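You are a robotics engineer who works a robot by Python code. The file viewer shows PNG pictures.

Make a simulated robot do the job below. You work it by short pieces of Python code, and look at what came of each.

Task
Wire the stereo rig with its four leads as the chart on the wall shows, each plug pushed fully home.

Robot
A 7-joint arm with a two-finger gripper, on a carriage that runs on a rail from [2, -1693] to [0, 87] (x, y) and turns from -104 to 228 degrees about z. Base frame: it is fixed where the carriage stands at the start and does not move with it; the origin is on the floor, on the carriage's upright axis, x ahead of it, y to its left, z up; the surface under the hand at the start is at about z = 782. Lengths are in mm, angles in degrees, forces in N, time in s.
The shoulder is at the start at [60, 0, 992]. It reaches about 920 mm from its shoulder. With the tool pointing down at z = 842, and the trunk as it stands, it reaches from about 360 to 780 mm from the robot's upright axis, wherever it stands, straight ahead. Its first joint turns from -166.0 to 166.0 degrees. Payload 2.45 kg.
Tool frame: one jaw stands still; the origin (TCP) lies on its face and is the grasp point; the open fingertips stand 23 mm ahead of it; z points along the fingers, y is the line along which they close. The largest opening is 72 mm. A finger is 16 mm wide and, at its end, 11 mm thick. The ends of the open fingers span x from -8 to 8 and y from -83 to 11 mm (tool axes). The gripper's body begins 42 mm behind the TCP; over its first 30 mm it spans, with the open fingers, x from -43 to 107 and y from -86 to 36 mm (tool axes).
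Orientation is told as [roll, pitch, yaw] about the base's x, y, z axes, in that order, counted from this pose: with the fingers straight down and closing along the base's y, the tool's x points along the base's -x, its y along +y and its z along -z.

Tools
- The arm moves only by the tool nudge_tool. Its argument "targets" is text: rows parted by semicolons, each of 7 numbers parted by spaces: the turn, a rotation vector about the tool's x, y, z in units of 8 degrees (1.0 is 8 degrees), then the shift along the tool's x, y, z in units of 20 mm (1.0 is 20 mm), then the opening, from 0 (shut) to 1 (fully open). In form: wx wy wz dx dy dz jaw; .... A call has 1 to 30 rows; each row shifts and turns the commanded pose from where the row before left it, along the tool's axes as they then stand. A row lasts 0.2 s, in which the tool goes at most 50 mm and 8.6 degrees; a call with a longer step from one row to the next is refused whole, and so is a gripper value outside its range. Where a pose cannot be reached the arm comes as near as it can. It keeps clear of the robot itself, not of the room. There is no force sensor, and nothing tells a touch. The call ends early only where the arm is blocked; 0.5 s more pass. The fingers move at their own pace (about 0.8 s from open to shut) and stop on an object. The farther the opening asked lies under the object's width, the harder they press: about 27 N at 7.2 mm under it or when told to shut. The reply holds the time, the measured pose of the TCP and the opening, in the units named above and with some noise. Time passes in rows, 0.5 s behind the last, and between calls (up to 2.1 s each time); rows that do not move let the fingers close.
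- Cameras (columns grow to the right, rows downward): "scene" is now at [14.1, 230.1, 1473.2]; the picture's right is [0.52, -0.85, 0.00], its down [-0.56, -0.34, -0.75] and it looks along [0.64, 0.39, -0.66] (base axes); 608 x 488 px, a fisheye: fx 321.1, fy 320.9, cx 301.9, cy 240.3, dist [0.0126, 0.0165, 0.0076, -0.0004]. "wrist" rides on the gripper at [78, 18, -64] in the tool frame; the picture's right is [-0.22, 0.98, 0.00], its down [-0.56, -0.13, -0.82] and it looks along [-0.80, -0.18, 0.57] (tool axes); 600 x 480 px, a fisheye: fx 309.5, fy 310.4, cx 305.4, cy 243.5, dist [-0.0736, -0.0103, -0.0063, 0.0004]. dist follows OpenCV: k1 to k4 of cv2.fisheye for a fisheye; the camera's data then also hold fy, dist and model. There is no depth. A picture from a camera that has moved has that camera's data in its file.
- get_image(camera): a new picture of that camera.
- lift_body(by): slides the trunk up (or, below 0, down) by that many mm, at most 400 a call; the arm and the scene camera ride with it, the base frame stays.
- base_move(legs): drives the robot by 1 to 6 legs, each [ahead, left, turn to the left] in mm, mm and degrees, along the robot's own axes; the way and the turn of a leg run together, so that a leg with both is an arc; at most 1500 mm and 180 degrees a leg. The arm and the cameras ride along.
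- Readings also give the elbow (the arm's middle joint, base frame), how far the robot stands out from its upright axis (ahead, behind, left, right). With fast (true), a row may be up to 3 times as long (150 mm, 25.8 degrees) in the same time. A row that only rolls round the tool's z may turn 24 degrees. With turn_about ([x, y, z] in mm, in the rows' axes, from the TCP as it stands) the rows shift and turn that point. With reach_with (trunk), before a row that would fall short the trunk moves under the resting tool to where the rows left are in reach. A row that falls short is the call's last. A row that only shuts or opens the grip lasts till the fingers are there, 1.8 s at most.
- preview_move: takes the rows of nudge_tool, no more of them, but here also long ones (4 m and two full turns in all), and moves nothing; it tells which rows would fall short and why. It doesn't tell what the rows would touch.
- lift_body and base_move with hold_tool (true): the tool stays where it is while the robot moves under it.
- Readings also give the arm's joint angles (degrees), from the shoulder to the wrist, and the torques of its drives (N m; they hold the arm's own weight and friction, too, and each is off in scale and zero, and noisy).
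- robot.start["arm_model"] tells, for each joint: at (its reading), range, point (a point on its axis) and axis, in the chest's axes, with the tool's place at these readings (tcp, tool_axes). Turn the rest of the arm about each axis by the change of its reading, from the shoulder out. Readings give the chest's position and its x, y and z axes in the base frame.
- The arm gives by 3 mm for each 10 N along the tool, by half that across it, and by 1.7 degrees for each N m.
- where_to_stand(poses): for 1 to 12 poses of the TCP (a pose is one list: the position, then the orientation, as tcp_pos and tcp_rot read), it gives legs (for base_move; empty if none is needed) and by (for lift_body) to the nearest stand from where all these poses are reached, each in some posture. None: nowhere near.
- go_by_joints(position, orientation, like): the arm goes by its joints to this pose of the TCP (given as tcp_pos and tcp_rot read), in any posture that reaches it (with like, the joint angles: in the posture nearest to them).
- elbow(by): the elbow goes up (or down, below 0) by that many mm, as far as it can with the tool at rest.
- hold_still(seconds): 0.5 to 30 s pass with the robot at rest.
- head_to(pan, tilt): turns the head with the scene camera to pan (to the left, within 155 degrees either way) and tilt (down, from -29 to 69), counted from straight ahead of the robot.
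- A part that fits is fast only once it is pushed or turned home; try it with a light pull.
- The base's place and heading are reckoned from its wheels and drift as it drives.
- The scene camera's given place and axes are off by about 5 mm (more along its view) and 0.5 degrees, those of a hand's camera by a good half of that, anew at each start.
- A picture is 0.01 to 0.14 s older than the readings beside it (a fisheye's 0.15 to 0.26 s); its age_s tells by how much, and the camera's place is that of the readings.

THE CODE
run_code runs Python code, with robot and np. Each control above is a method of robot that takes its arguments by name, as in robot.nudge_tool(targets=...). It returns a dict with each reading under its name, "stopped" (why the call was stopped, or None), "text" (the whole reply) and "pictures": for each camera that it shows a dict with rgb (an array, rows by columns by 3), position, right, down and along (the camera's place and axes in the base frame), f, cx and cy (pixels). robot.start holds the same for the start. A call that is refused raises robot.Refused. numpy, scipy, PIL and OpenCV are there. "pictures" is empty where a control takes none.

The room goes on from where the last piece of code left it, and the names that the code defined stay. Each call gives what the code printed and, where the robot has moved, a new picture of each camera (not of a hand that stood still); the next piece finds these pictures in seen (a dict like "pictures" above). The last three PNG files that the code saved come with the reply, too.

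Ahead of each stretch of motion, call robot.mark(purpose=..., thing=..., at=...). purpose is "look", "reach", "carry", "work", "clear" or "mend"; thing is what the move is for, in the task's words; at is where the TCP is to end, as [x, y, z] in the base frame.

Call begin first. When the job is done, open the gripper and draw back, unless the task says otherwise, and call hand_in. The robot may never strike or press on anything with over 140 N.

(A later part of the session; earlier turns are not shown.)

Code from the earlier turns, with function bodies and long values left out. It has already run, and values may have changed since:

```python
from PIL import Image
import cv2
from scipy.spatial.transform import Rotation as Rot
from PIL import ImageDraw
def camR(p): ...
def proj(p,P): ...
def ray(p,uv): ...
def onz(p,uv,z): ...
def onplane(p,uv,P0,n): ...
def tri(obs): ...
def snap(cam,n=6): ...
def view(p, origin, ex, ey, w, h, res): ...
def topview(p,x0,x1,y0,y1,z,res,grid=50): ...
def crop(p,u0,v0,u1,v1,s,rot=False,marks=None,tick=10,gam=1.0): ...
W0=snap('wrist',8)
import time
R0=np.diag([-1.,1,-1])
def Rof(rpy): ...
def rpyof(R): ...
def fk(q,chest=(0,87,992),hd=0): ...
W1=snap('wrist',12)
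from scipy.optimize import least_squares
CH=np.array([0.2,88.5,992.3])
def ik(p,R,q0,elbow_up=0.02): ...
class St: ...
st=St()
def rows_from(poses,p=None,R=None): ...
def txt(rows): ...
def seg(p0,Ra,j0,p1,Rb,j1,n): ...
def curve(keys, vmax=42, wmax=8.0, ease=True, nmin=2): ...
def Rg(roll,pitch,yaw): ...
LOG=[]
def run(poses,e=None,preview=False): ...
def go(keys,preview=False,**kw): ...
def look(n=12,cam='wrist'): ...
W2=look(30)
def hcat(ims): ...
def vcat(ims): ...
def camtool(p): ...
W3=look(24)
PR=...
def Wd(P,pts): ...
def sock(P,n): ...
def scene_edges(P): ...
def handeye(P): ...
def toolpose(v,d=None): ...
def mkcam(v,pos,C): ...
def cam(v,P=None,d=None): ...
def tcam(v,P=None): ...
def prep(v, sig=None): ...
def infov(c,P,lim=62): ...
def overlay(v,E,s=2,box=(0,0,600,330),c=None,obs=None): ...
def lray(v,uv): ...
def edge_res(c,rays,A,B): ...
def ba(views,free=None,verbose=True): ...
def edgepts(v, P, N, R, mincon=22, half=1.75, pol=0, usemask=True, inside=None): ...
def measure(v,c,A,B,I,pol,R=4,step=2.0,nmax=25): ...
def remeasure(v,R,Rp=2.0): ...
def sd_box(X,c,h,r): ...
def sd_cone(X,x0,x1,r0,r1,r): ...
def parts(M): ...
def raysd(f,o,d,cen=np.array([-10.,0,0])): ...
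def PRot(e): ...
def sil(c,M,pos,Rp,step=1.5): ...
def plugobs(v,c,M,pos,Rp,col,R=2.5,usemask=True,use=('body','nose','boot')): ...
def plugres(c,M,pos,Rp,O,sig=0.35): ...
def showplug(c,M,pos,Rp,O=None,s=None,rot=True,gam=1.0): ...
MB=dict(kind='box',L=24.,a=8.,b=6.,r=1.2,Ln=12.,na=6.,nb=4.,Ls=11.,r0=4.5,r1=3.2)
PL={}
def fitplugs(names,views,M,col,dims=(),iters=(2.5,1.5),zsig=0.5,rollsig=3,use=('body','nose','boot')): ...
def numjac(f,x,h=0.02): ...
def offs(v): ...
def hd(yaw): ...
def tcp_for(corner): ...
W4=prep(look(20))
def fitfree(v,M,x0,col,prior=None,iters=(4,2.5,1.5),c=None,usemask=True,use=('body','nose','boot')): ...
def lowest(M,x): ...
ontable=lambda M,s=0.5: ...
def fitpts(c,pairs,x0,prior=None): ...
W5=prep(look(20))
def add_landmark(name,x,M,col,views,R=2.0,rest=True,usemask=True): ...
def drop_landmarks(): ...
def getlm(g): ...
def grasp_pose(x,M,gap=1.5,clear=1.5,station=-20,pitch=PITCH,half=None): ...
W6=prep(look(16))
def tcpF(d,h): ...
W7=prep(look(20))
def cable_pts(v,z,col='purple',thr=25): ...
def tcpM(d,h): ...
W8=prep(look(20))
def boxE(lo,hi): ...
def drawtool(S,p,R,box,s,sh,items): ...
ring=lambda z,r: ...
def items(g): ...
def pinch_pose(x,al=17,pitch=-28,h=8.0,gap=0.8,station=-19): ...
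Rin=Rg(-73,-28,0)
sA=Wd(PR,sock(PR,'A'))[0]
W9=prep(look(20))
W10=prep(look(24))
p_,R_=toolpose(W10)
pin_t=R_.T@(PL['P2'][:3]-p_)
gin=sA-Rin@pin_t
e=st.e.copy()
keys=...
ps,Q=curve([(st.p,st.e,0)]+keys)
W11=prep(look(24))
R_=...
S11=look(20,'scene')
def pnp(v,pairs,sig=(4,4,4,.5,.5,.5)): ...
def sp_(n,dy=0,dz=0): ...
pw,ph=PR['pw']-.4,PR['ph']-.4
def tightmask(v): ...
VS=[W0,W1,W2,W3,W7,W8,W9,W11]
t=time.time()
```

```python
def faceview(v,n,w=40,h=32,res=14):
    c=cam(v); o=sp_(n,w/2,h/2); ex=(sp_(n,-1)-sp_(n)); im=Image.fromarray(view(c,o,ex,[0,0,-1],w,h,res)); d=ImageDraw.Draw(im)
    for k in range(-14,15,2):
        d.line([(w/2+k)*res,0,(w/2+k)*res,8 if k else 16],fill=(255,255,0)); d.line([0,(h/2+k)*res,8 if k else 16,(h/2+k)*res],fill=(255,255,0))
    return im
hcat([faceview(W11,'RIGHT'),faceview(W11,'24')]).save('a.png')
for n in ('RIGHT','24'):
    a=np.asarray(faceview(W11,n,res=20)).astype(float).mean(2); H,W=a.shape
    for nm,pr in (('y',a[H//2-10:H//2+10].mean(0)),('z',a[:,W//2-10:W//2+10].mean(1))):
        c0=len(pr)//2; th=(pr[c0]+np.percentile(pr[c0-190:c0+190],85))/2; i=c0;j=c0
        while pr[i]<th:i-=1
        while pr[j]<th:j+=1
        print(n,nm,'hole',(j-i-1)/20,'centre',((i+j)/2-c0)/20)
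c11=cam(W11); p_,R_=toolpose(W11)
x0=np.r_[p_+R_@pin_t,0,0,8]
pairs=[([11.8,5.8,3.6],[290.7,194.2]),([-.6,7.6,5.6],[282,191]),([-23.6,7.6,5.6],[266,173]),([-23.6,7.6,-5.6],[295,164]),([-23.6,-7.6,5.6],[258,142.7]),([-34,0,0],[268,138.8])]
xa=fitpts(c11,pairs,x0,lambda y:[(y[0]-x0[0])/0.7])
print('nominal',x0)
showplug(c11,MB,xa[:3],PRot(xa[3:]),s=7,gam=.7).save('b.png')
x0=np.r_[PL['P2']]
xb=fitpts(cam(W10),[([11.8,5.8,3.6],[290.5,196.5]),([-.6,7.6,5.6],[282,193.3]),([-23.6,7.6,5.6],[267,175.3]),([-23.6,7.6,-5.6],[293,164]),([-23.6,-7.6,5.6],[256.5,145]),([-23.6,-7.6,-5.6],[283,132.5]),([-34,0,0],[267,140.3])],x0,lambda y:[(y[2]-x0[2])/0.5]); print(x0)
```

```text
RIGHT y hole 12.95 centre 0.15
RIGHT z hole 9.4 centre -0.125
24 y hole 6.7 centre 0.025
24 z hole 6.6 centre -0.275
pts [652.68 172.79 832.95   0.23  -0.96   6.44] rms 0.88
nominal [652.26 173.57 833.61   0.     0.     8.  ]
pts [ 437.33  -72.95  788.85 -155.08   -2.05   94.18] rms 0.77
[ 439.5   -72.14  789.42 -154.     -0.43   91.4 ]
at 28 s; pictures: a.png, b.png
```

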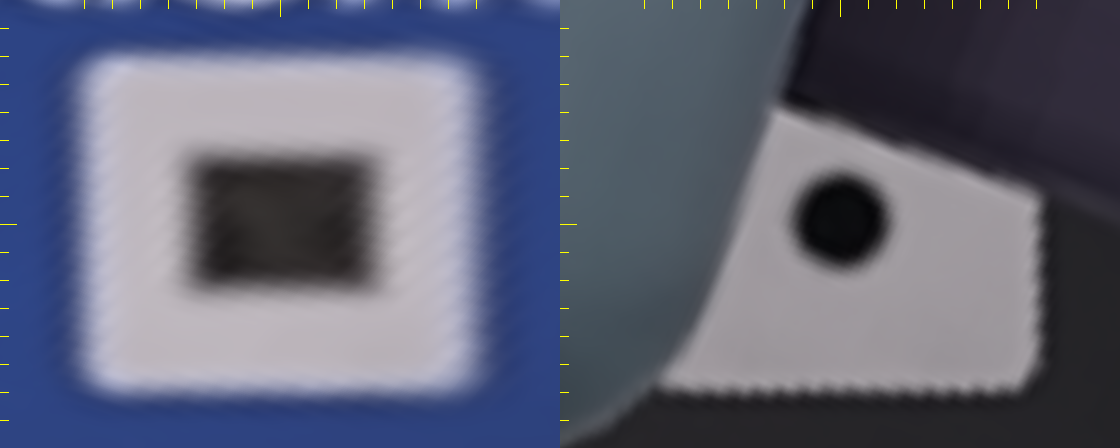

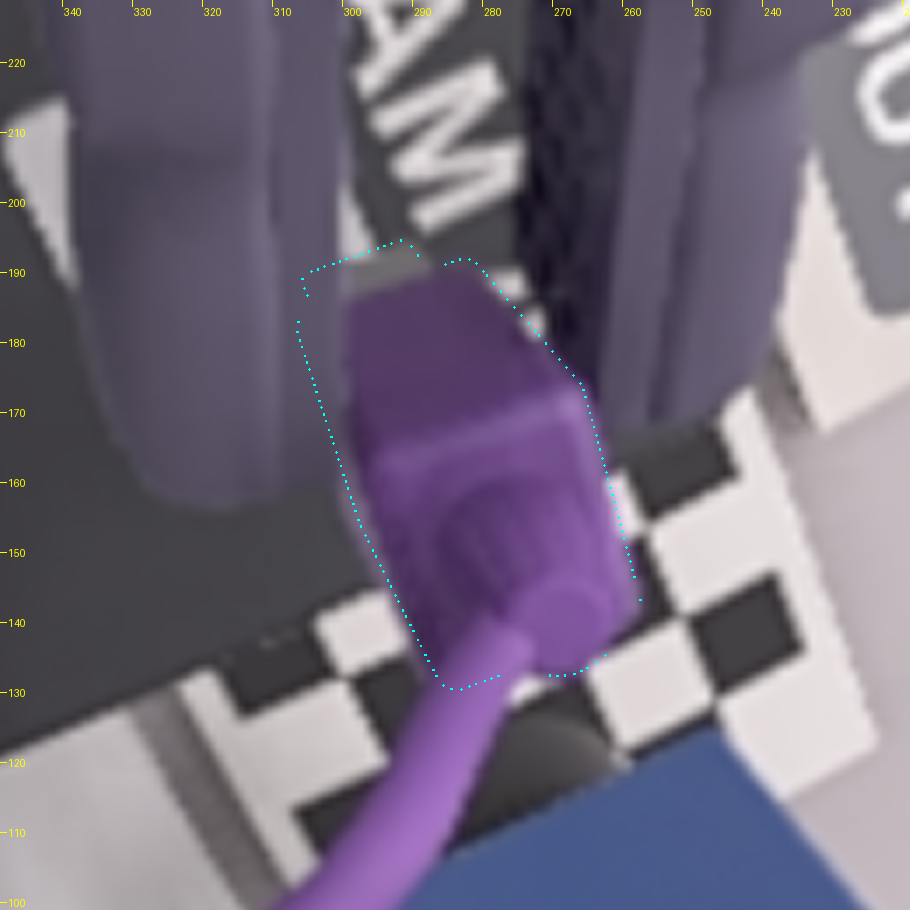

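```python
for v in (W4,W5,W6,W10):
    remeasure(v,2); ba([v],free=[],verbose=False)
for v in (W3,W4,W5,W6,W7,W8,W9,W10): tightmask(v)
def fitdims(items,M,col,dims,poses,iters=(2.0,1.5),zs=0.6):
    # items: (pose name, view); every view may shift a little
    names=sorted(set(n for n,v in items)); 
    for R in iters:
        O=[plugobs(v,cam(v),M,poses[n][:3],PRot(poses[n][3:]),col,R=R) for n,v in items]; C=[cam(v) for n,v in items]; k=6*len(names); kd=k+len(dims)
        def f(x):
            m=dict(M); m.update(zip(dims,x[k:kd])); res=[(x[k:kd]-np.array([M[d] for d in dims]))/1.0,x[kd:]/0.35]
            for j,n in enumerate(names):
                p=x[6*j:6*j+6]; h=8 if M['kind']=='box' and abs(p[5])>45 else (6 if M['kind']=='box' else m['a'])
                res.append([(p[2]-PR['zm']-h)/zs,p[4]/1.,(p[5]-np.round(p[5]/90)*90)/1.5])
            for i,((n,v),c,o) in enumerate(zip(items,C,O)):
                p=x[6*names.index(n):][:6]; res.append(plugres(c,m,p[:3]+x[kd+3*i:kd+3*i+3],PRot(p[3:]),o))
            return np.concatenate(res)
        s=least_squares(f,np.r_[np.concatenate([poses[n] for n in names]),[M[d] for d in dims],np.zeros(3*len(items))],jac=lambda x:numjac(f,x),max_nfev=10)
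        for j,n in enumerate(names): poses[n]=s.x[6*j:6*j+6].copy()
        M.update(zip(dims,map(float,s.x[k:kd])))
    sd=np.sqrt(np.diag(np.linalg.pinv(s.jac.T@s.jac)))
    print({d:(round(M[d],2),round(float(e),2)) for d,e in zip(dims,sd[k:])},'cost',round(2*s.cost,1),len(s.fun)); print(poses); print(s.x[kd:].reshape(-1,3))
    return [showplug(c,M,poses[n][:3]+s.x[kd+3*i:kd+3*i+3],PRot(poses[n][3:]),o,s=5) for i,((n,v),c,o) in enumerate(zip(items,C,O))]
MBa=dict(MB); pz=dict(P1=np.array([424.6,-46.3,789.3,-143.5,0,90]),Pa=np.array([447.9,-77.9,789.5,-144.5,0,90]),Pb=PL['P2'].copy())
t=time.time()
ims=fitdims([('P1',W3),('P1',W4),('P1',W5),('P1',W8),('Pa',W3),('Pb',W9)],MBa,'purple',('L','a','b','r','Ln','na','nb','Ls','r0','r1'),pz); print(time.time()-t,PR['zm'])
vcat([hcat(ims[:3]),hcat(ims[3:])]).save('a.png')
```

```text
{'L': (25.13, 0.29), 'a': (8.06, 0.11), 'b': (6.26, 0.07), 'r': (2.25, 0.26), 'Ln': (11.85, 0.25), 'na': (5.99, 0.13), 'nb': (3.54, 0.1), 'Ls': (9.36, 0.21), 'r0': (4.29, 0.26), 'r1': (3.12, 0.12)} cost 98.7 916
{'P1': array([ 425.19,  -46.09,  789.82, -144.33,    0.26,   91.75]), 'Pa': array([ 447.84,  -77.71,  789.51, -144.76,   -0.09,   90.81]), 'Pb': array([ 440.3 ,  -71.49,  789.94, -154.76,    0.39,   90.79])}
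[[-0.06  0.08  0.22]
 [ 0.1  -0.4  -0.16]
 [-0.12 -0.07  0.12]
 [ 0.08  0.39 -0.01]
 [ 0.    0.    0.06]
 [-0.    0.    0.21]]
27.264050245285034 781.3204991465167
at 28 s; pictures: a.png
```

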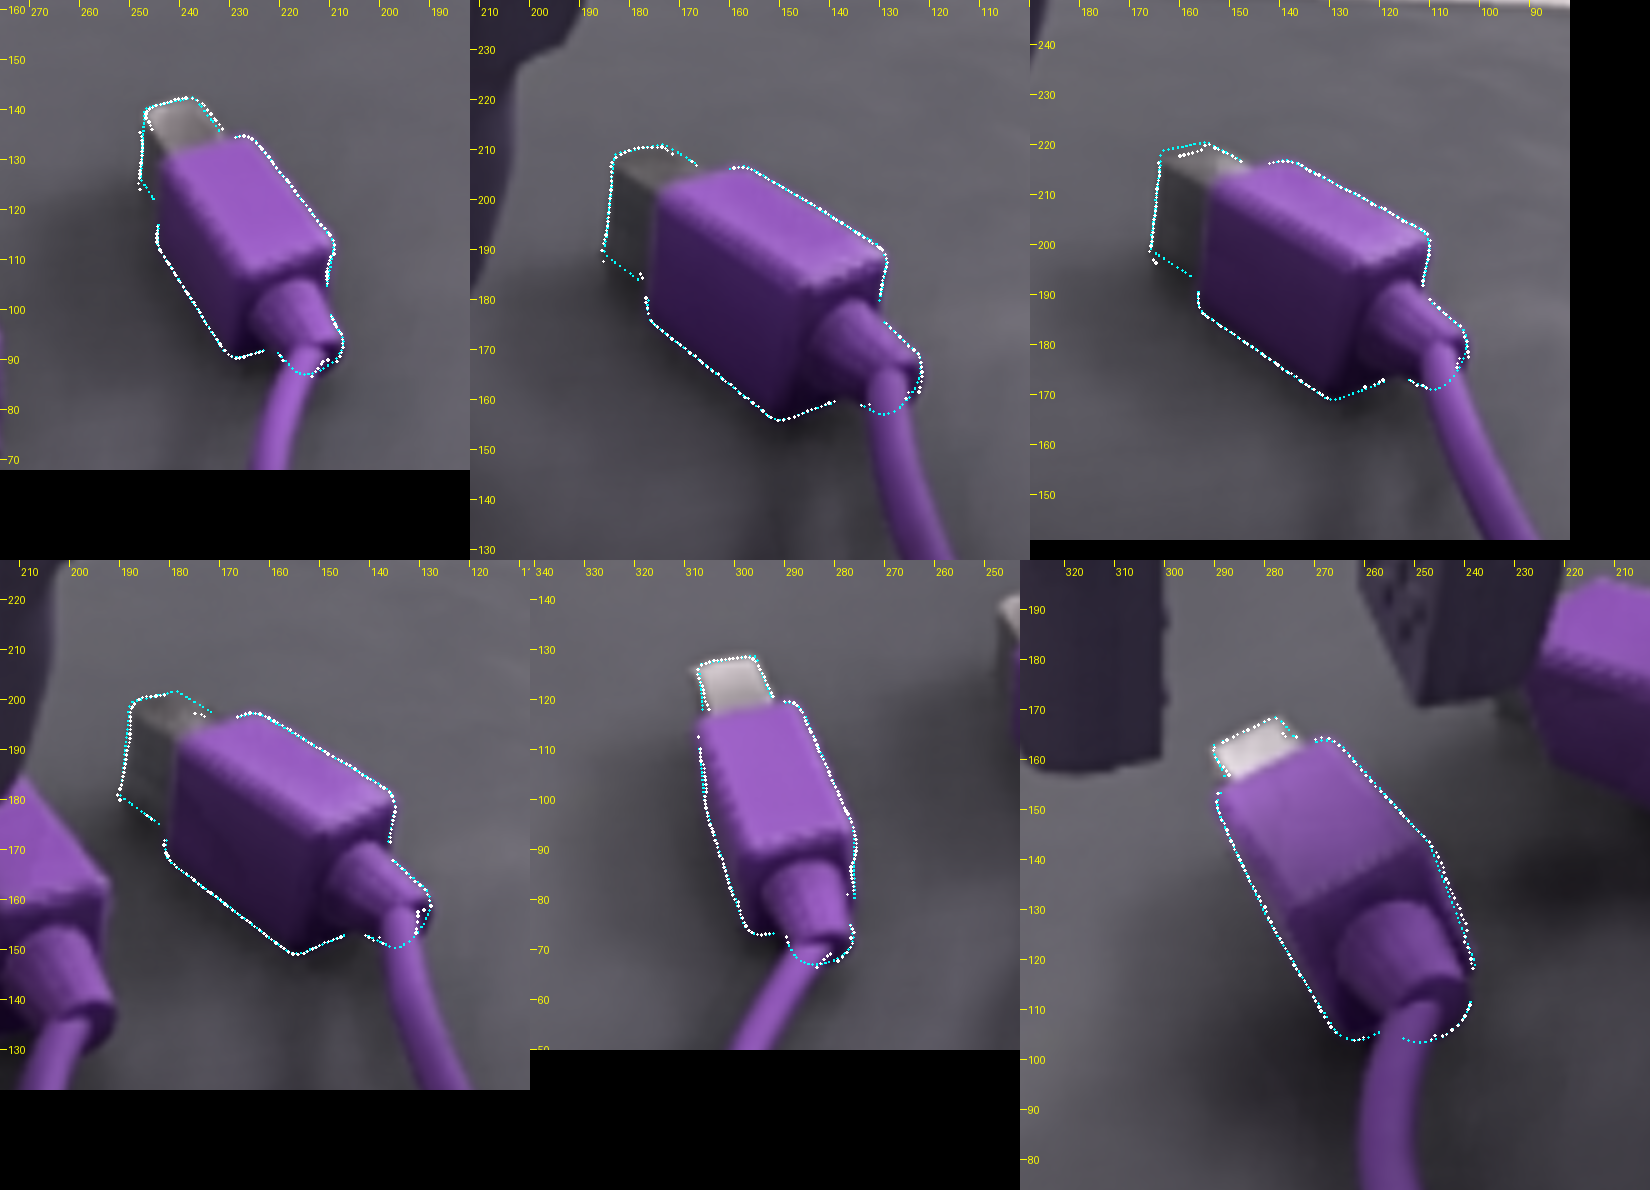

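```python
p10,R10=toolpose(W10); pin_t=R10.T@(pz['Pb'][:3]-p10); p_,R_=toolpose(W11); xn=p_+R_@pin_t; print('from pick',pin_t,xn)
def padgap(M,x,p,R):
    # y (tool) of the plug's nearest point to the fixed pad
    Rp=PRot(x[3:])
    if M['kind']=='box':
        C=np.array([[a,b,c] for a in (-6,-20) for b in (7,-7) for c in (5,-5)]); return (((x[:3]+C@Rp.T)-p)@R[:,1]).max()+1
    C=np.array([[-8,0,0],[-20,0,0]]); return (((x[:3]+C@Rp.T)-p)@R[:,1]).max()+M['a']
def nosept(c,y,pts): return np.concatenate([(proj(c,[y[:3]+PRot(y[3:])@np.array(a,float)])[0]-np.array(b))/s for a,b,s in pts]) if pts else np.zeros(0)
pts=[([11.7,5.8,3.4],[290.7,194.2],.5),([-34.4,0,0],[268,138.8],.5),([-24.4,7.4,5.6],[266.5,172.5],.8),([-24.4,7.4,-5.6],[294.5,164],.8)]
for sx in (0.7,10):
    x,O=fitfree(W11,MBa,xa,'purple',lambda y:np.r_[(y[0]-xn[0])/sx,nosept(c11,y,pts)],iters=(2,1.5),use=('body','boot'))
    print('  pad gap',padgap(MBa,x,p_,R_),'tip',x[:3]+PRot(x[3:])@[12,0,0],nosept(c11,x,pts))
showplug(c11,MBa,x[:3],PRot(x[3:]),O,s=7,gam=.7).save('a.png'); print(sp_('A'))
x10,O=fitfree(W10,MBa,pz['Pb'],'purple',None,iters=(2,1.5),use=('body','boot')); print('W10 pad gap',padgap(MBa,x10,p10,R10))
```

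```text
from pick [-6.98 -7.97 33.36] [651.18 173.78 833.77]
fit [651.7  173.32 832.73  -0.28  -1.26   8.86] sd [0.58 0.3  0.11 0.43 0.29 0.79] cost 16.8 59
  pad gap 0.21533628712037756 tip [663.69 173.26 832.99] [ 0.66 -0.07  1.02  0.69 -1.23  0.56  0.85 -0.58]
fit [653.84 172.49 832.86   0.45  -1.12   9.55] sd [1.02 0.45 0.13 0.53 0.31 0.89] cost 15.8 60
  pad gap -0.33868343803243506 tip [665.84 172.59 833.09] [ 0.9  -0.1   1.06  0.78 -1.31 -0.19  0.05 -0.74]
[696.18 175.89 825.91]
fit [ 441.69  -70.96  790.7  -156.85    0.83   92.39] sd [0.7  0.39 0.41 0.68 0.32 1.18] cost 8.0 49
W10 pad gap 1.0053767886237315
at 28 s; pictures: a.png
```

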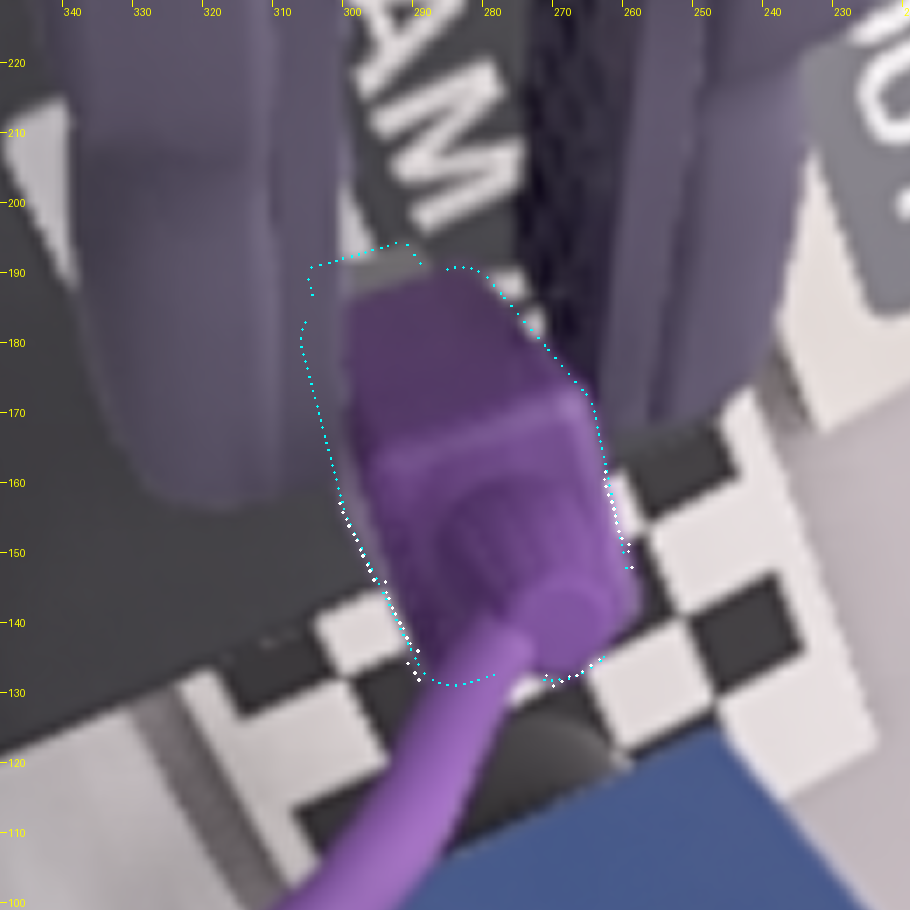

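```python
def eof(R): 
    a=Rot.from_matrix(R@R0.T).as_euler('ZXY',degrees=True); return np.array([a[1],a[2],a[0]])
def inhand(v,x):
    p,R=toolpose(v); return R.T@(x[:3]-p),R.T@PRot(x[3:])
def cmd_for(v,H,pos,Rp):
    # commanded pose that puts the held plug (H: pose in the tool) at pos,Rp, judged from view v
    p,R=toolpose(v); Rt=Rp@H[1].T; pt=pos-Rt@H[0]
    Rc=v['cmd_R']; return v['cmd_p']+Rc@R.T@(pt-p), Rc@R.T@Rt
def AX(): return hd(PR['psi'])[0]
def localise(v,Rs=(5,2.5,1.5),d0=None,sig=(1.5,1.5,1.5,.3,.3,.3),skip=None):
    tightmask(v); v['sig']=np.array(sig,float)
    if skip is not None: v['skip']=skip
    if d0 is not None:
        # carry over the offset (true minus commanded) of an earlier view
        p,R=toolpose(d0); v['d']=np.r_[v['cmd_p']+(p-d0['cmd_p'])-v['p0'],Rot.from_matrix(R@d0['cmd_R'].T@v['cmd_R']@v['R0'].T).as_rotvec(degrees=True)]
    for R_ in Rs: remeasure(v,R_,Rp=R_); ba([v],free=[],verbose=False)
    E=scene_edges(PR); c=cam(v); e=np.concatenate([edge_res(c,ry,*E[k]) for k,ry in v['rays'].items()])
    print('loc: off',offs(v),'rot',Rot.from_matrix(toolpose(v)[1]@v['cmd_R'].T).as_rotvec(degrees=True),'mad',np.median(abs(e)).round(2),{k:len(u) for k,u in v['obs'].items()})
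xh=np.array([652.1,173.15,832.8,-0.1,-1.15,8.2]); H=inhand(W11,xh)
p1,R1=cmd_for(W11,H,sp_('A')-(12+4.5)*AX(),PRot([PR['psi'],0,1.5])); print(p1,eof(R1))
ps=seg(st.p,st.R,0,p1-6*AX(),R1,0,3)+[(p1-1.5*AX(),R1,0),(p1,R1,0),(p1,R1,0)]
r=run(ps,e=eof(R1))
W12=prep(look(40)); localise(W12,d0=W11,skip=W11['skip'])
p_,R_=toolpose(W12); xp=np.r_[p_+R_@H[0],Rot.from_matrix(R_@H[1]).as_euler('ZYX',degrees=True)]; print('pred',xp,'tip-sock',xp[:3]+PRot(xp[3:])@[12,0,0]-sp_('A'))
overlay(W12,scene_edges(PR),box=(150,0,600,480),s=2.4,obs=W12['obs']).save('a.png')
hcat([showplug(cam(W12),MBa,xp[:3],PRot(xp[3:]),s=6,gam=.7),crop(W12,250,120,320,215,8,rot=True,gam=.7,tick=5)]).save('b.png')
```

```text
[658.29 204.08 824.2 ] [-79.64 -21.69   6.46]
t 29.6 stopped None tcp [658.5, 204.5, 823.3] [-80.7, -3.7, 27.9] grip 12.3
  cmd [658.29 204.08 824.2 ] err [ 0.21  0.42 -0.9 ] rot err [-0.35 -0.06  0.05]
  q [-50.8, 74.3, -38.4, 83.3, -73.1, 65.7, 35.9] tau [-1.15, -21.61, -4.96, -2.51, -0.78, 0.47, -0.14] elbow [329.4, 376.4, 1071.9] chest [0.8, 84.1, 992.6]
loc: off [-0.05 -0.27 -0.72] rot [-0.23 -0.33  0.18] mad 0.08 {'m_far': 20, 'pA_l': 4, 'pRIGHT_t': 7, 'pRIGHT_b': 4, 'pRIGHT_l': 10, 'pRIGHT_r': 3, 'fC_b': 9}
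pred [681.22 176.07 825.55   0.64  -0.16   1.13] tip-sock [-2.96  0.31 -0.32]
at 30 s; pictures: scene, wrist, a.png, b.png
```

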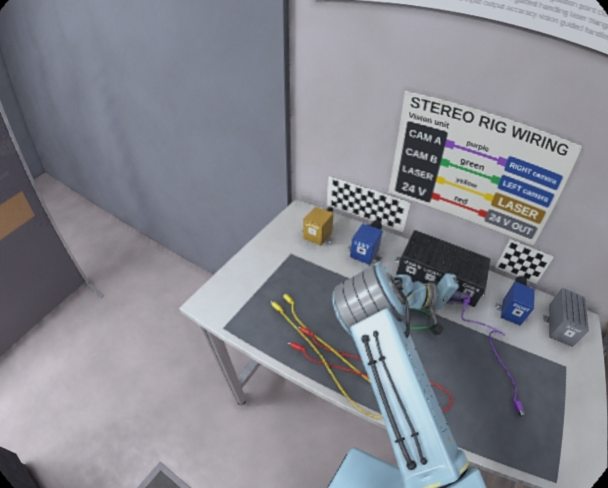

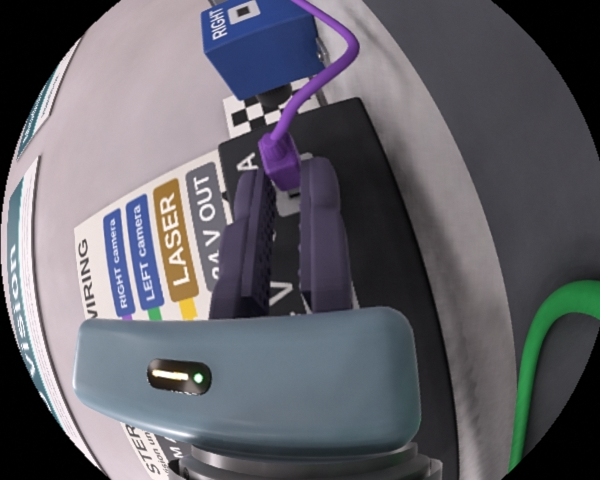

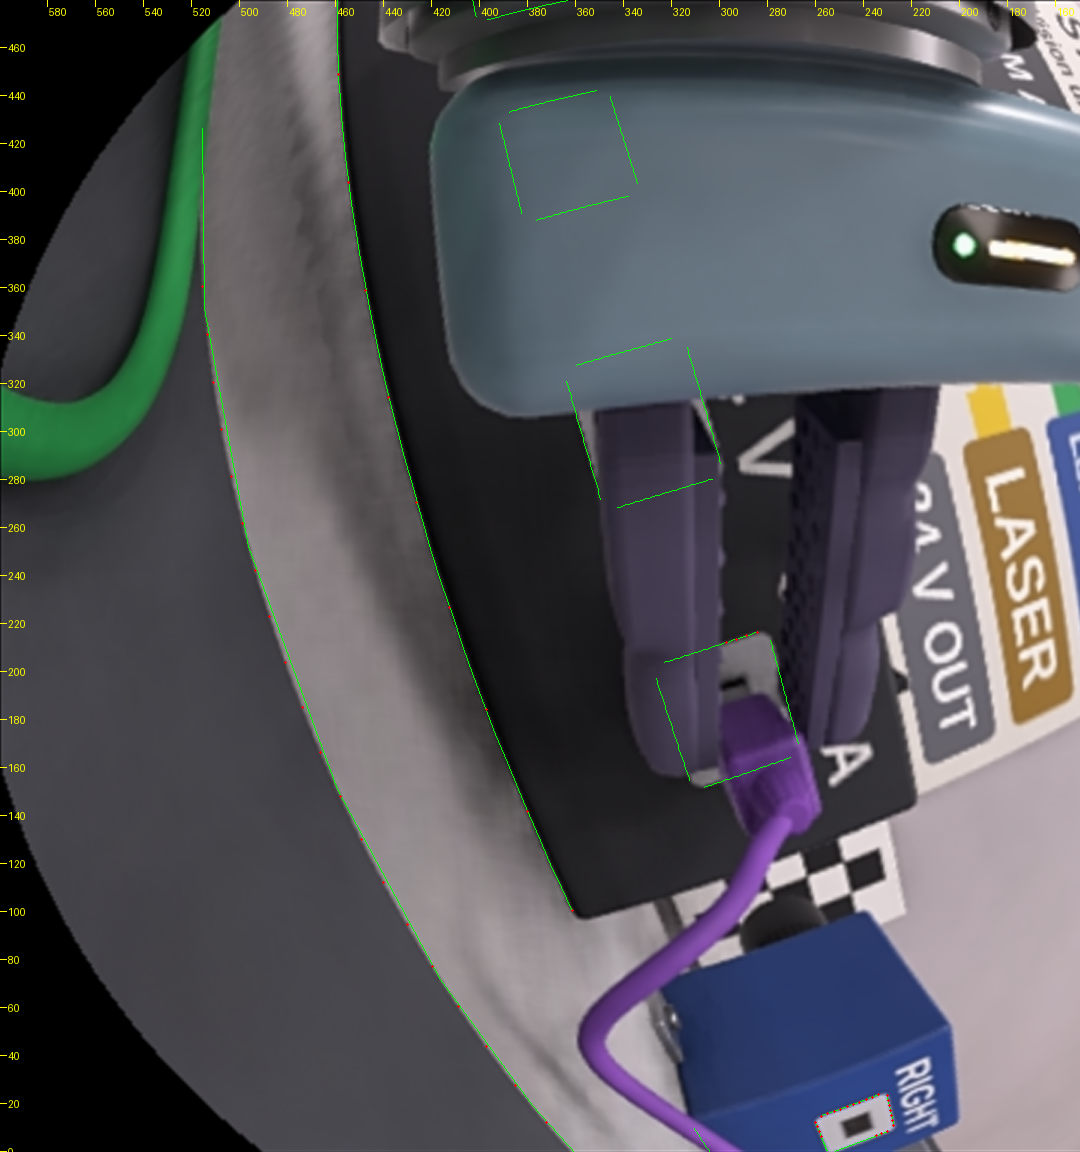

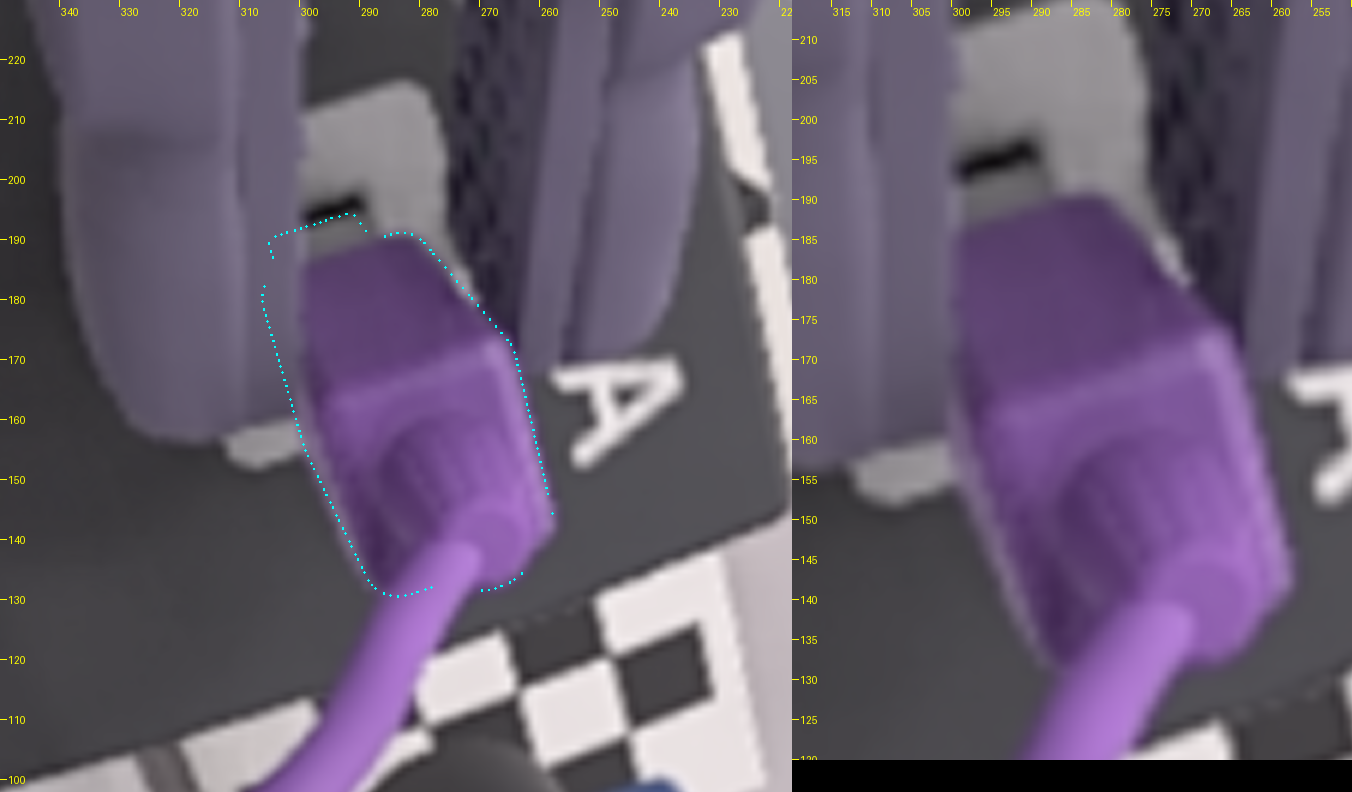

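```python
robot.mark(purpose="work",thing="push the purple plug home in CAM A",at=[float(a) for a in st.p+15*AX()])
p0=st.p+np.array([0,-.15,.45]); R=st.R
r=run([(p0+d*AX(),R,0) for d in (1,2.5,4.2,6,6)])
W13=prep(look(30)); localise(W13,d0=W12,skip=W11['skip'])
def held(v,H,n,Ln=12):
    p_,R_=toolpose(v); xp=np.r_[p_+R_@H[0],Rot.from_matrix(R_@H[1]).as_euler('ZYX',degrees=True)]; print('pred',xp,'tip-sock',xp[:3]+PRot(xp[3:])@[Ln,0,0]-sp_(n)); return xp
xp=held(W13,H,'A')
hcat([showplug(cam(W13),MBa,xp[:3],PRot(xp[3:]),s=6,gam=.7),crop(W13,250,120,320,215,8,rot=True,gam=.7,tick=5)]).save('b.png')
```

```text
t 30.7 stopped None tcp [662.8, 206.0, 825.2] [-80.6, -3.9, 27.7] grip 12.3
  cmd [664.29 203.96 824.65] err [-1.49  2.04  0.55] rot err [-0.17 -0.19 -0.14]
  q [-50.3, 74.5, -38.4, 82.2, -72.9, 66.1, 35.0] tau [0.83, -21.99, -5.66, -3.05, -1.19, 0.04, -0.17] elbow [331.9, 376.5, 1068.1] chest [0.5, 84.2, 992.6]
loc: off [-1.92  0.02 -0.98] rot [-0.24 -0.41  0.01] mad 0.07 {'m_far': 21, 'p24_b': 3, 'pA_l': 4, 'pA_r': 2, 'pRIGHT_t': 7, 'pRIGHT_b': 3, 'pRIGHT_l': 10, 'fC_b': 9}
pred [685.26 176.17 825.78   0.47  -0.24   1.12] tip-sock [ 1.08  0.38 -0.08]
at 31 s; pictures: scene, wrist, b.png
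```

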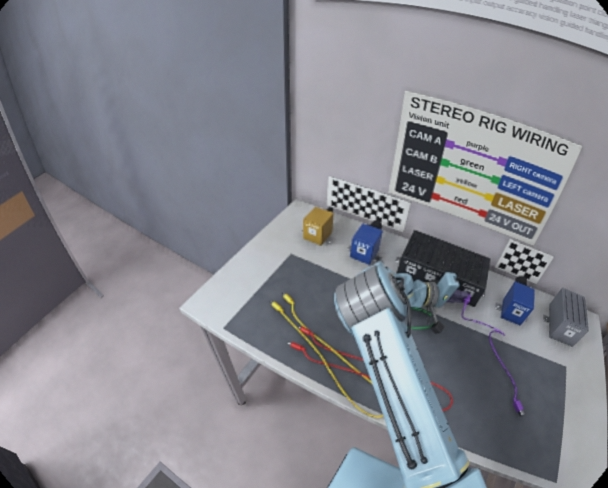

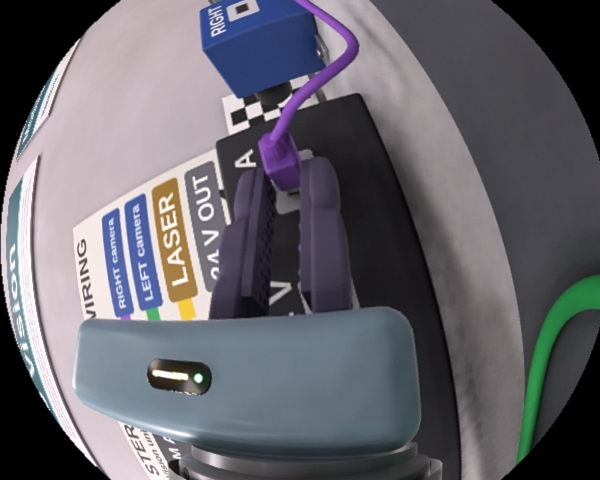

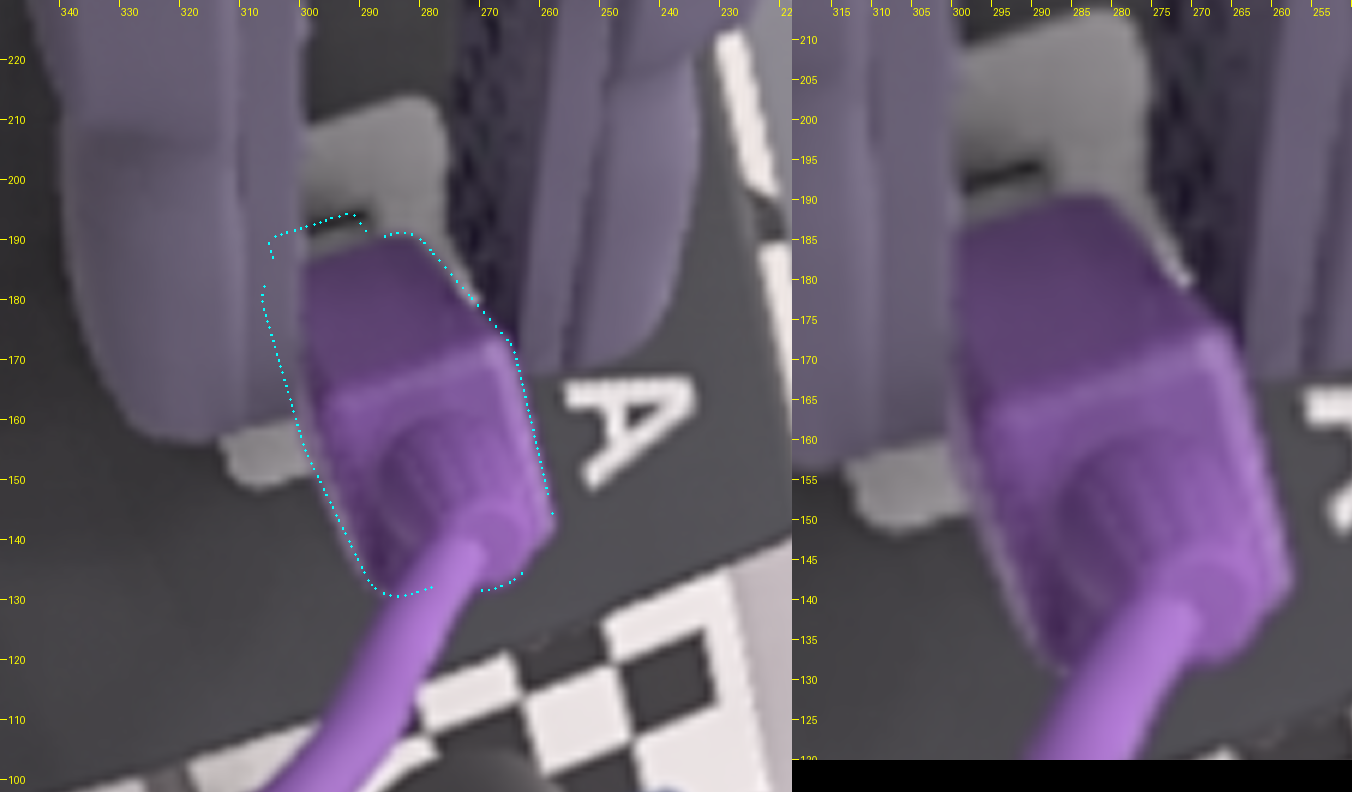

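```python
def force(ra,rb,pt):
    q=np.array(rb['joint angles']); p,R,pts,axs=fk(q,CH)
    J=np.array([np.cross(a,(pt-o)/1000) for a,o in zip(axs,pts)]); dt=np.array(rb['joint torques'])-np.array(ra['joint torques'])
    sg=np.array([.5,.5,.35,.3,.12,.12,.05]); A=J/sg[:,None]; F=np.linalg.lstsq(A,dt/sg,rcond=None)[0]
    print('force by the arm',F,'sd',np.sqrt(np.diag(np.linalg.inv(A.T@A))),'res',(dt-J@F)/sg); return F
force(LOG[-2][2],LOG[-1][2],sp_('A')); force(LOG[-3][2],LOG[-1][2],sp_('A'))
hcat([faceview(W12,'A',24,20,25),faceview(W13,'A',24,20,25)]).save('a.png')
print(np.abs(cv2.GaussianBlur(W13['rgb']-W12['rgb'],(0,0),1))[125:190,258:298].mean())
```

```text
force by the arm [ 4.41 -1.93 -0.46] sd [0.67 0.57 0.53] res [ 0.71 -0.75  0.82 -0.13 -0.12  0.18 -0.23]
force by the arm [ 5.22 -2.44 -0.08] sd [0.67 0.57 0.53] res [ 1.03 -0.63  0.63 -1.17  0.59  0.5  -0.72]
2.2321119889881222
at 31 s; pictures: a.png
```

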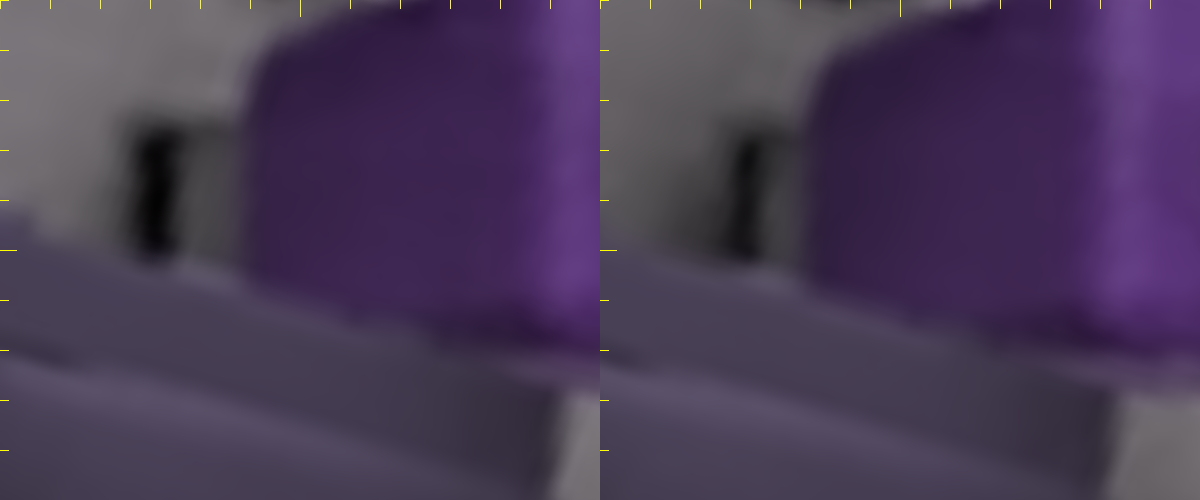

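```python
p0=st.p.copy(); R=st.R
r=run([(p0+d*AX()+[0,dy,0],R,0) for d,dy in ((.8,.4),(2.3,.5),(4,.5),(4,.5))])
W14=prep(look(24)); localise(W14,d0=W13,skip=W11['skip']); xp=held(W14,H,'A'); force(W12['rd'],r,sp_('A'))
hcat([showplug(cam(W14),MBa,xp[:3],PRot(xp[3:]),s=6,gam=.7),faceview(W14,'A',24,20,25)]).save('b.png')
```

```text
t 31.6 stopped None tcp [665.2, 205.4, 825.7] [-80.5, -3.8, 27.5] grip 12.3
  cmd [668.29 204.47 824.65] err [-3.09  0.93  1.05] rot err [-0.13 -0.06 -0.33]
  q [-49.9, 74.8, -38.3, 81.2, -72.7, 66.6, 34.2] tau [0.95, -22.45, -5.72, -3.67, -1.66, -0.31, -0.27] elbow [332.2, 373.4, 1069.6] chest [0.4, 84.1, 992.6]
loc: off [-2.22 -0.39 -1.  ] rot [-0.2  -0.51 -0.09] mad 0.05 {'m_far': 23, 'pA_b': 2, 'pA_l': 4, 'pRIGHT_t': 7, 'pRIGHT_b': 2, 'pRIGHT_l': 10, 'fC_b': 8}
pred [688.91 176.24 825.78   0.37  -0.34   1.16] tip-sock [ 4.73  0.42 -0.06]
force by the arm [ 6.97 -1.61 -0.42] sd [0.67 0.57 0.53] res [ 0.89 -1.    1.49  0.49 -1.04  0.56 -1.87]
at 32 s; pictures: scene, wrist, b.png
```

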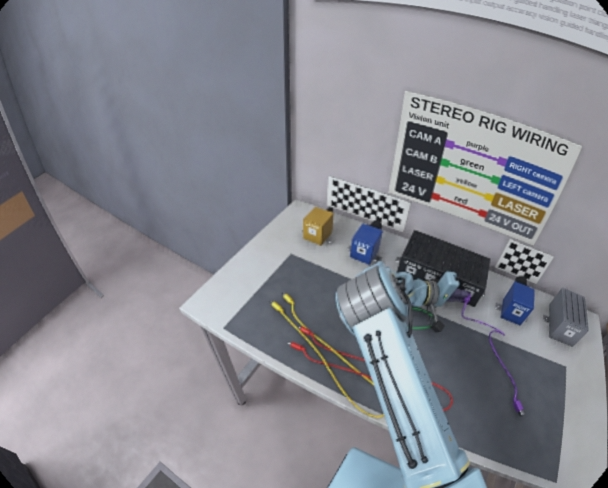

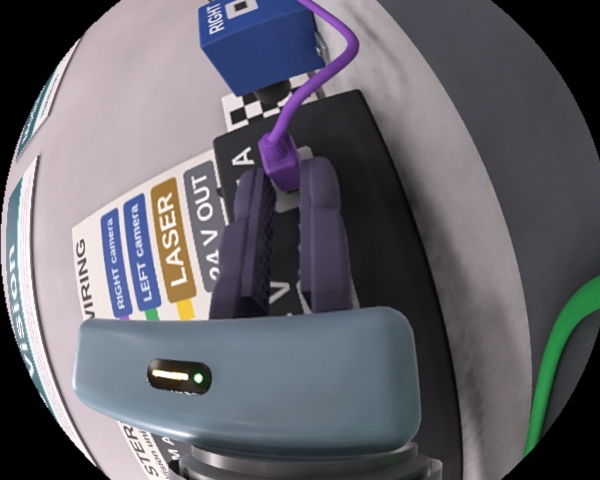

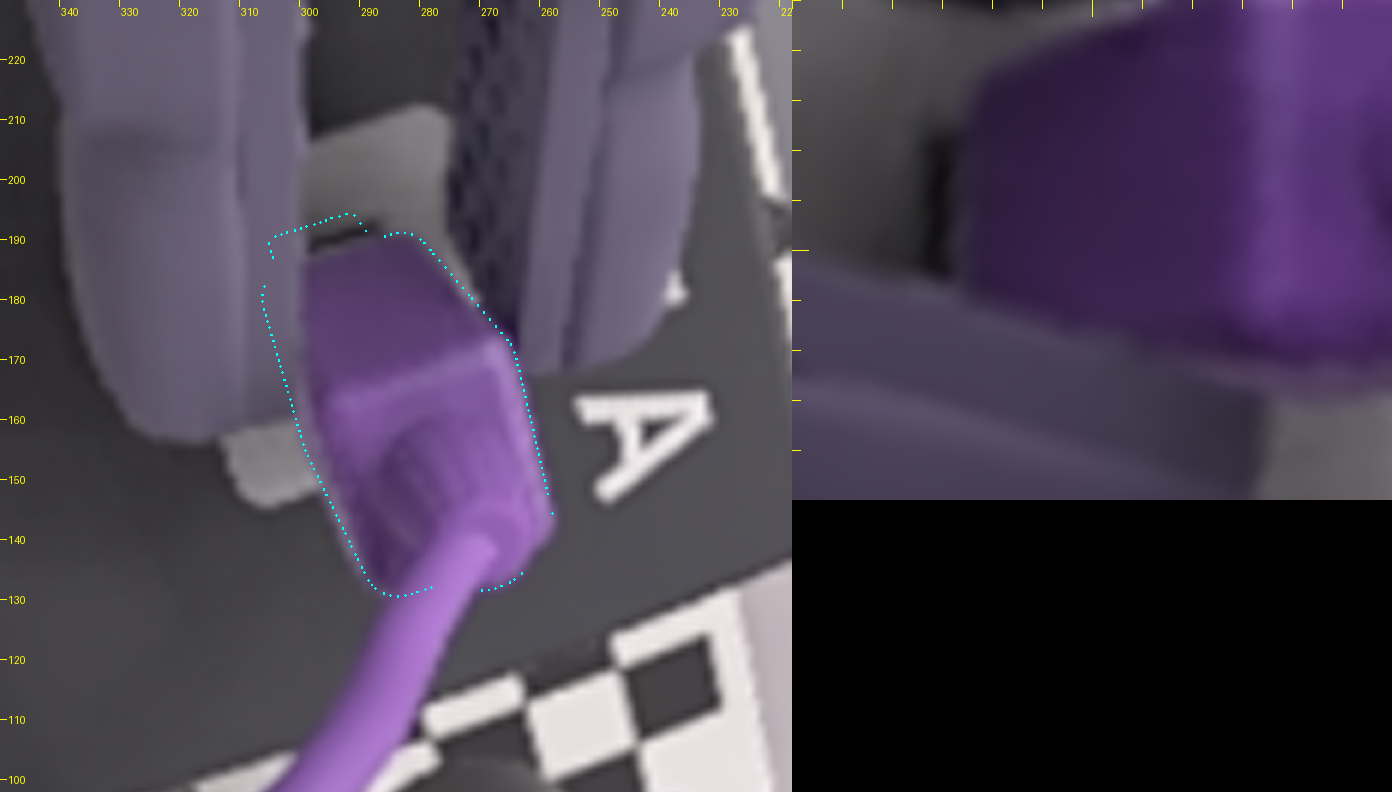

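```python
p0=st.p.copy(); R=st.R
r=run([(p0+d*AX(),R,0) for d in (2,4.5,7,9,10.5,10.5)])
W15=prep(look(24)); localise(W15,d0=W14,skip=W11['skip']); xp=held(W15,H,'A'); force(W12['rd'],r,sp_('A'))
hcat([showplug(cam(W15),MBa,xp[:3],PRot(xp[3:]),s=6,gam=.7),faceview(W15,'A',32,28,20)]).save('b.png')
```

```text
t 32.9 stopped None tcp [672.7, 205.8, 824.3] [-80.9, -3.8, 26.9] grip 12.3
  cmd [678.79 204.52 824.65] err [-6.09  1.28 -0.35] rot err [-0.48 -0.24 -0.96]
  q [-49.0, 75.7, -38.4, 78.5, -72.1, 68.2, 32.1] tau [1.88, -22.16, -5.43, -5.62, -2.68, -2.34, -0.4] elbow [341.4, 373.6, 1064.0] chest [-1.3, 84.0, 992.2]
loc: off [-6.37  0.34 -1.06] rot [-0.47 -0.63 -0.68] mad 0.08 {'m_far': 23, 'p24_t': 2, 'pA_b': 3, 'pA_l': 4, 'pA_r': 2, 'pRIGHT_t': 6, 'pRIGHT_l': 8, 'fC_b': 6}
pred [694.97 176.8  825.89  -0.22  -0.46   0.9 ] tip-sock [10.79  0.86  0.08]
force by the arm [17.94 -1.66 -4.38] sd [0.66 0.58 0.54] res [ 0.7  -1.85  2.19  1.97 -1.8   0.1  -2.77]
at 33 s; pictures: scene, wrist, b.png
```

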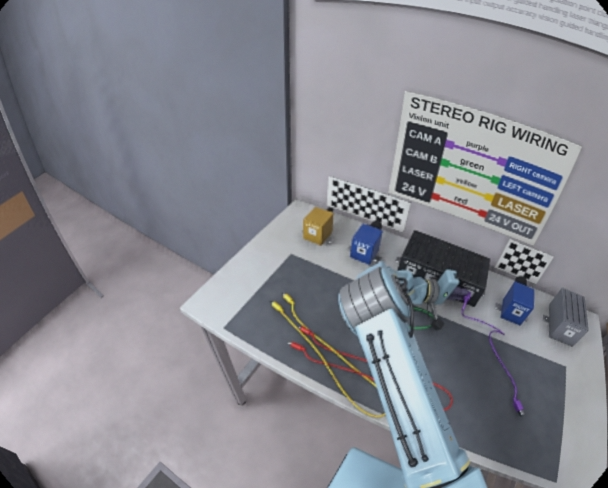

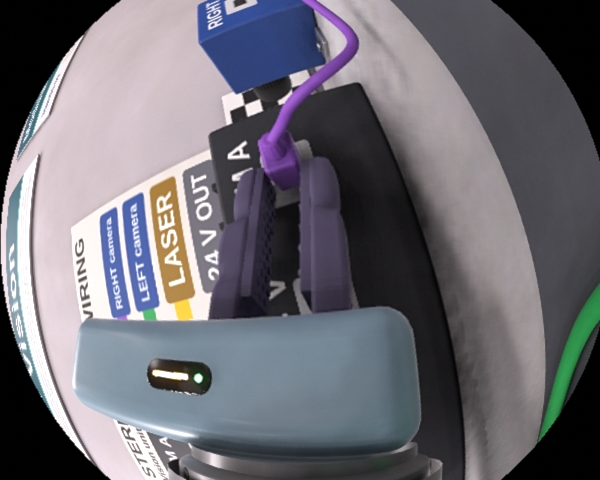

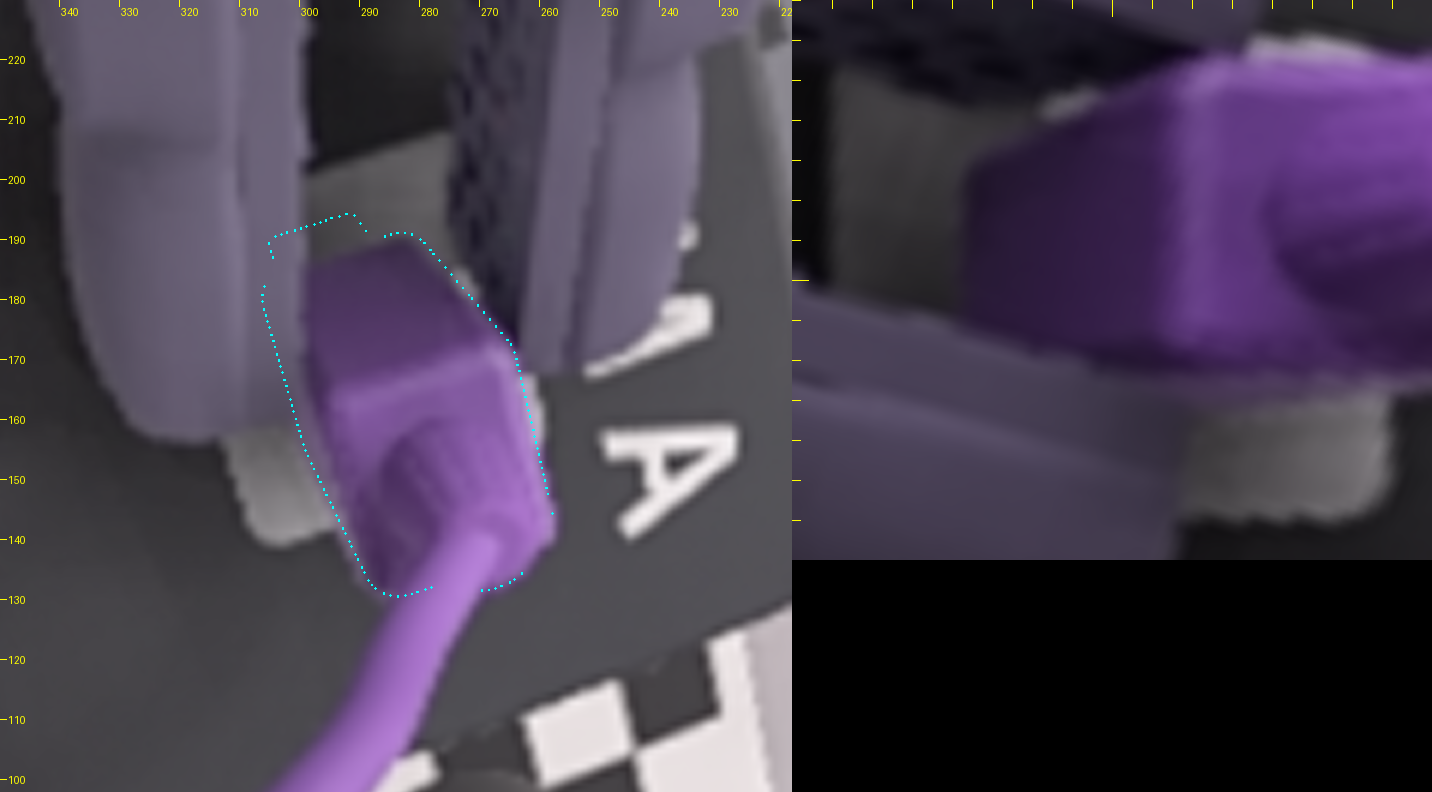

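```python
p0=st.p.copy(); R=st.R
r=run([(p0+d*AX()+[0,-.2*d,.1*d],R,0) for d in (2,3.5,3.5)])
W16=prep(look(24)); localise(W16,d0=W15,skip=W11['skip'],sig=(6,2,2,.5,.5,.8)); xp=held(W16,H,'A'); force(W12['rd'],r,sp_('A'))
hcat([showplug(cam(W16),MBa,xp[:3],PRot(xp[3:]),s=6,gam=.7),vcat([faceview(W15,'A',32,20,20),faceview(W16,'A',32,20,20)])]).save('b.png')
```

```text
t 34.1 stopped None tcp [674.9, 205.6, 825.9] [-80.4, -3.8, 27.0] grip 12.3
  cmd [682.29 203.84 825.  ] err [-7.39  1.76  0.9 ] rot err [-0.04 -0.01 -0.83]
  q [-48.6, 75.6, -38.2, 77.9, -72.0, 67.9, 31.6] tau [2.5, -22.79, -5.59, -5.27, -2.62, -2.28, -0.3] elbow [343.1, 369.4, 1064.8] chest [-1.3, 84.1, 992.2]
loc: off [-5.24  1.03 -0.94] rot [-0.16 -0.62 -0.7 ] mad 0.1 {'m_far': 22, 'p24_t': 3, 'pA_t': 2, 'pA_b': 4, 'pA_l': 3, 'pA_r': 2, 'pRIGHT_t': 3, 'pRIGHT_l': 5, 'fC_b': 5}
pred [699.59 176.78 826.22  -0.24  -0.45   1.2 ] tip-sock [15.41  0.84  0.4 ]
force by the arm [17.77 -2.4  -4.01] sd [0.66 0.58 0.55] res [ 1.03 -2.97  2.66  2.3  -1.51 -0.47 -1.14]
at 34 s; pictures: scene, wrist, b.png
```

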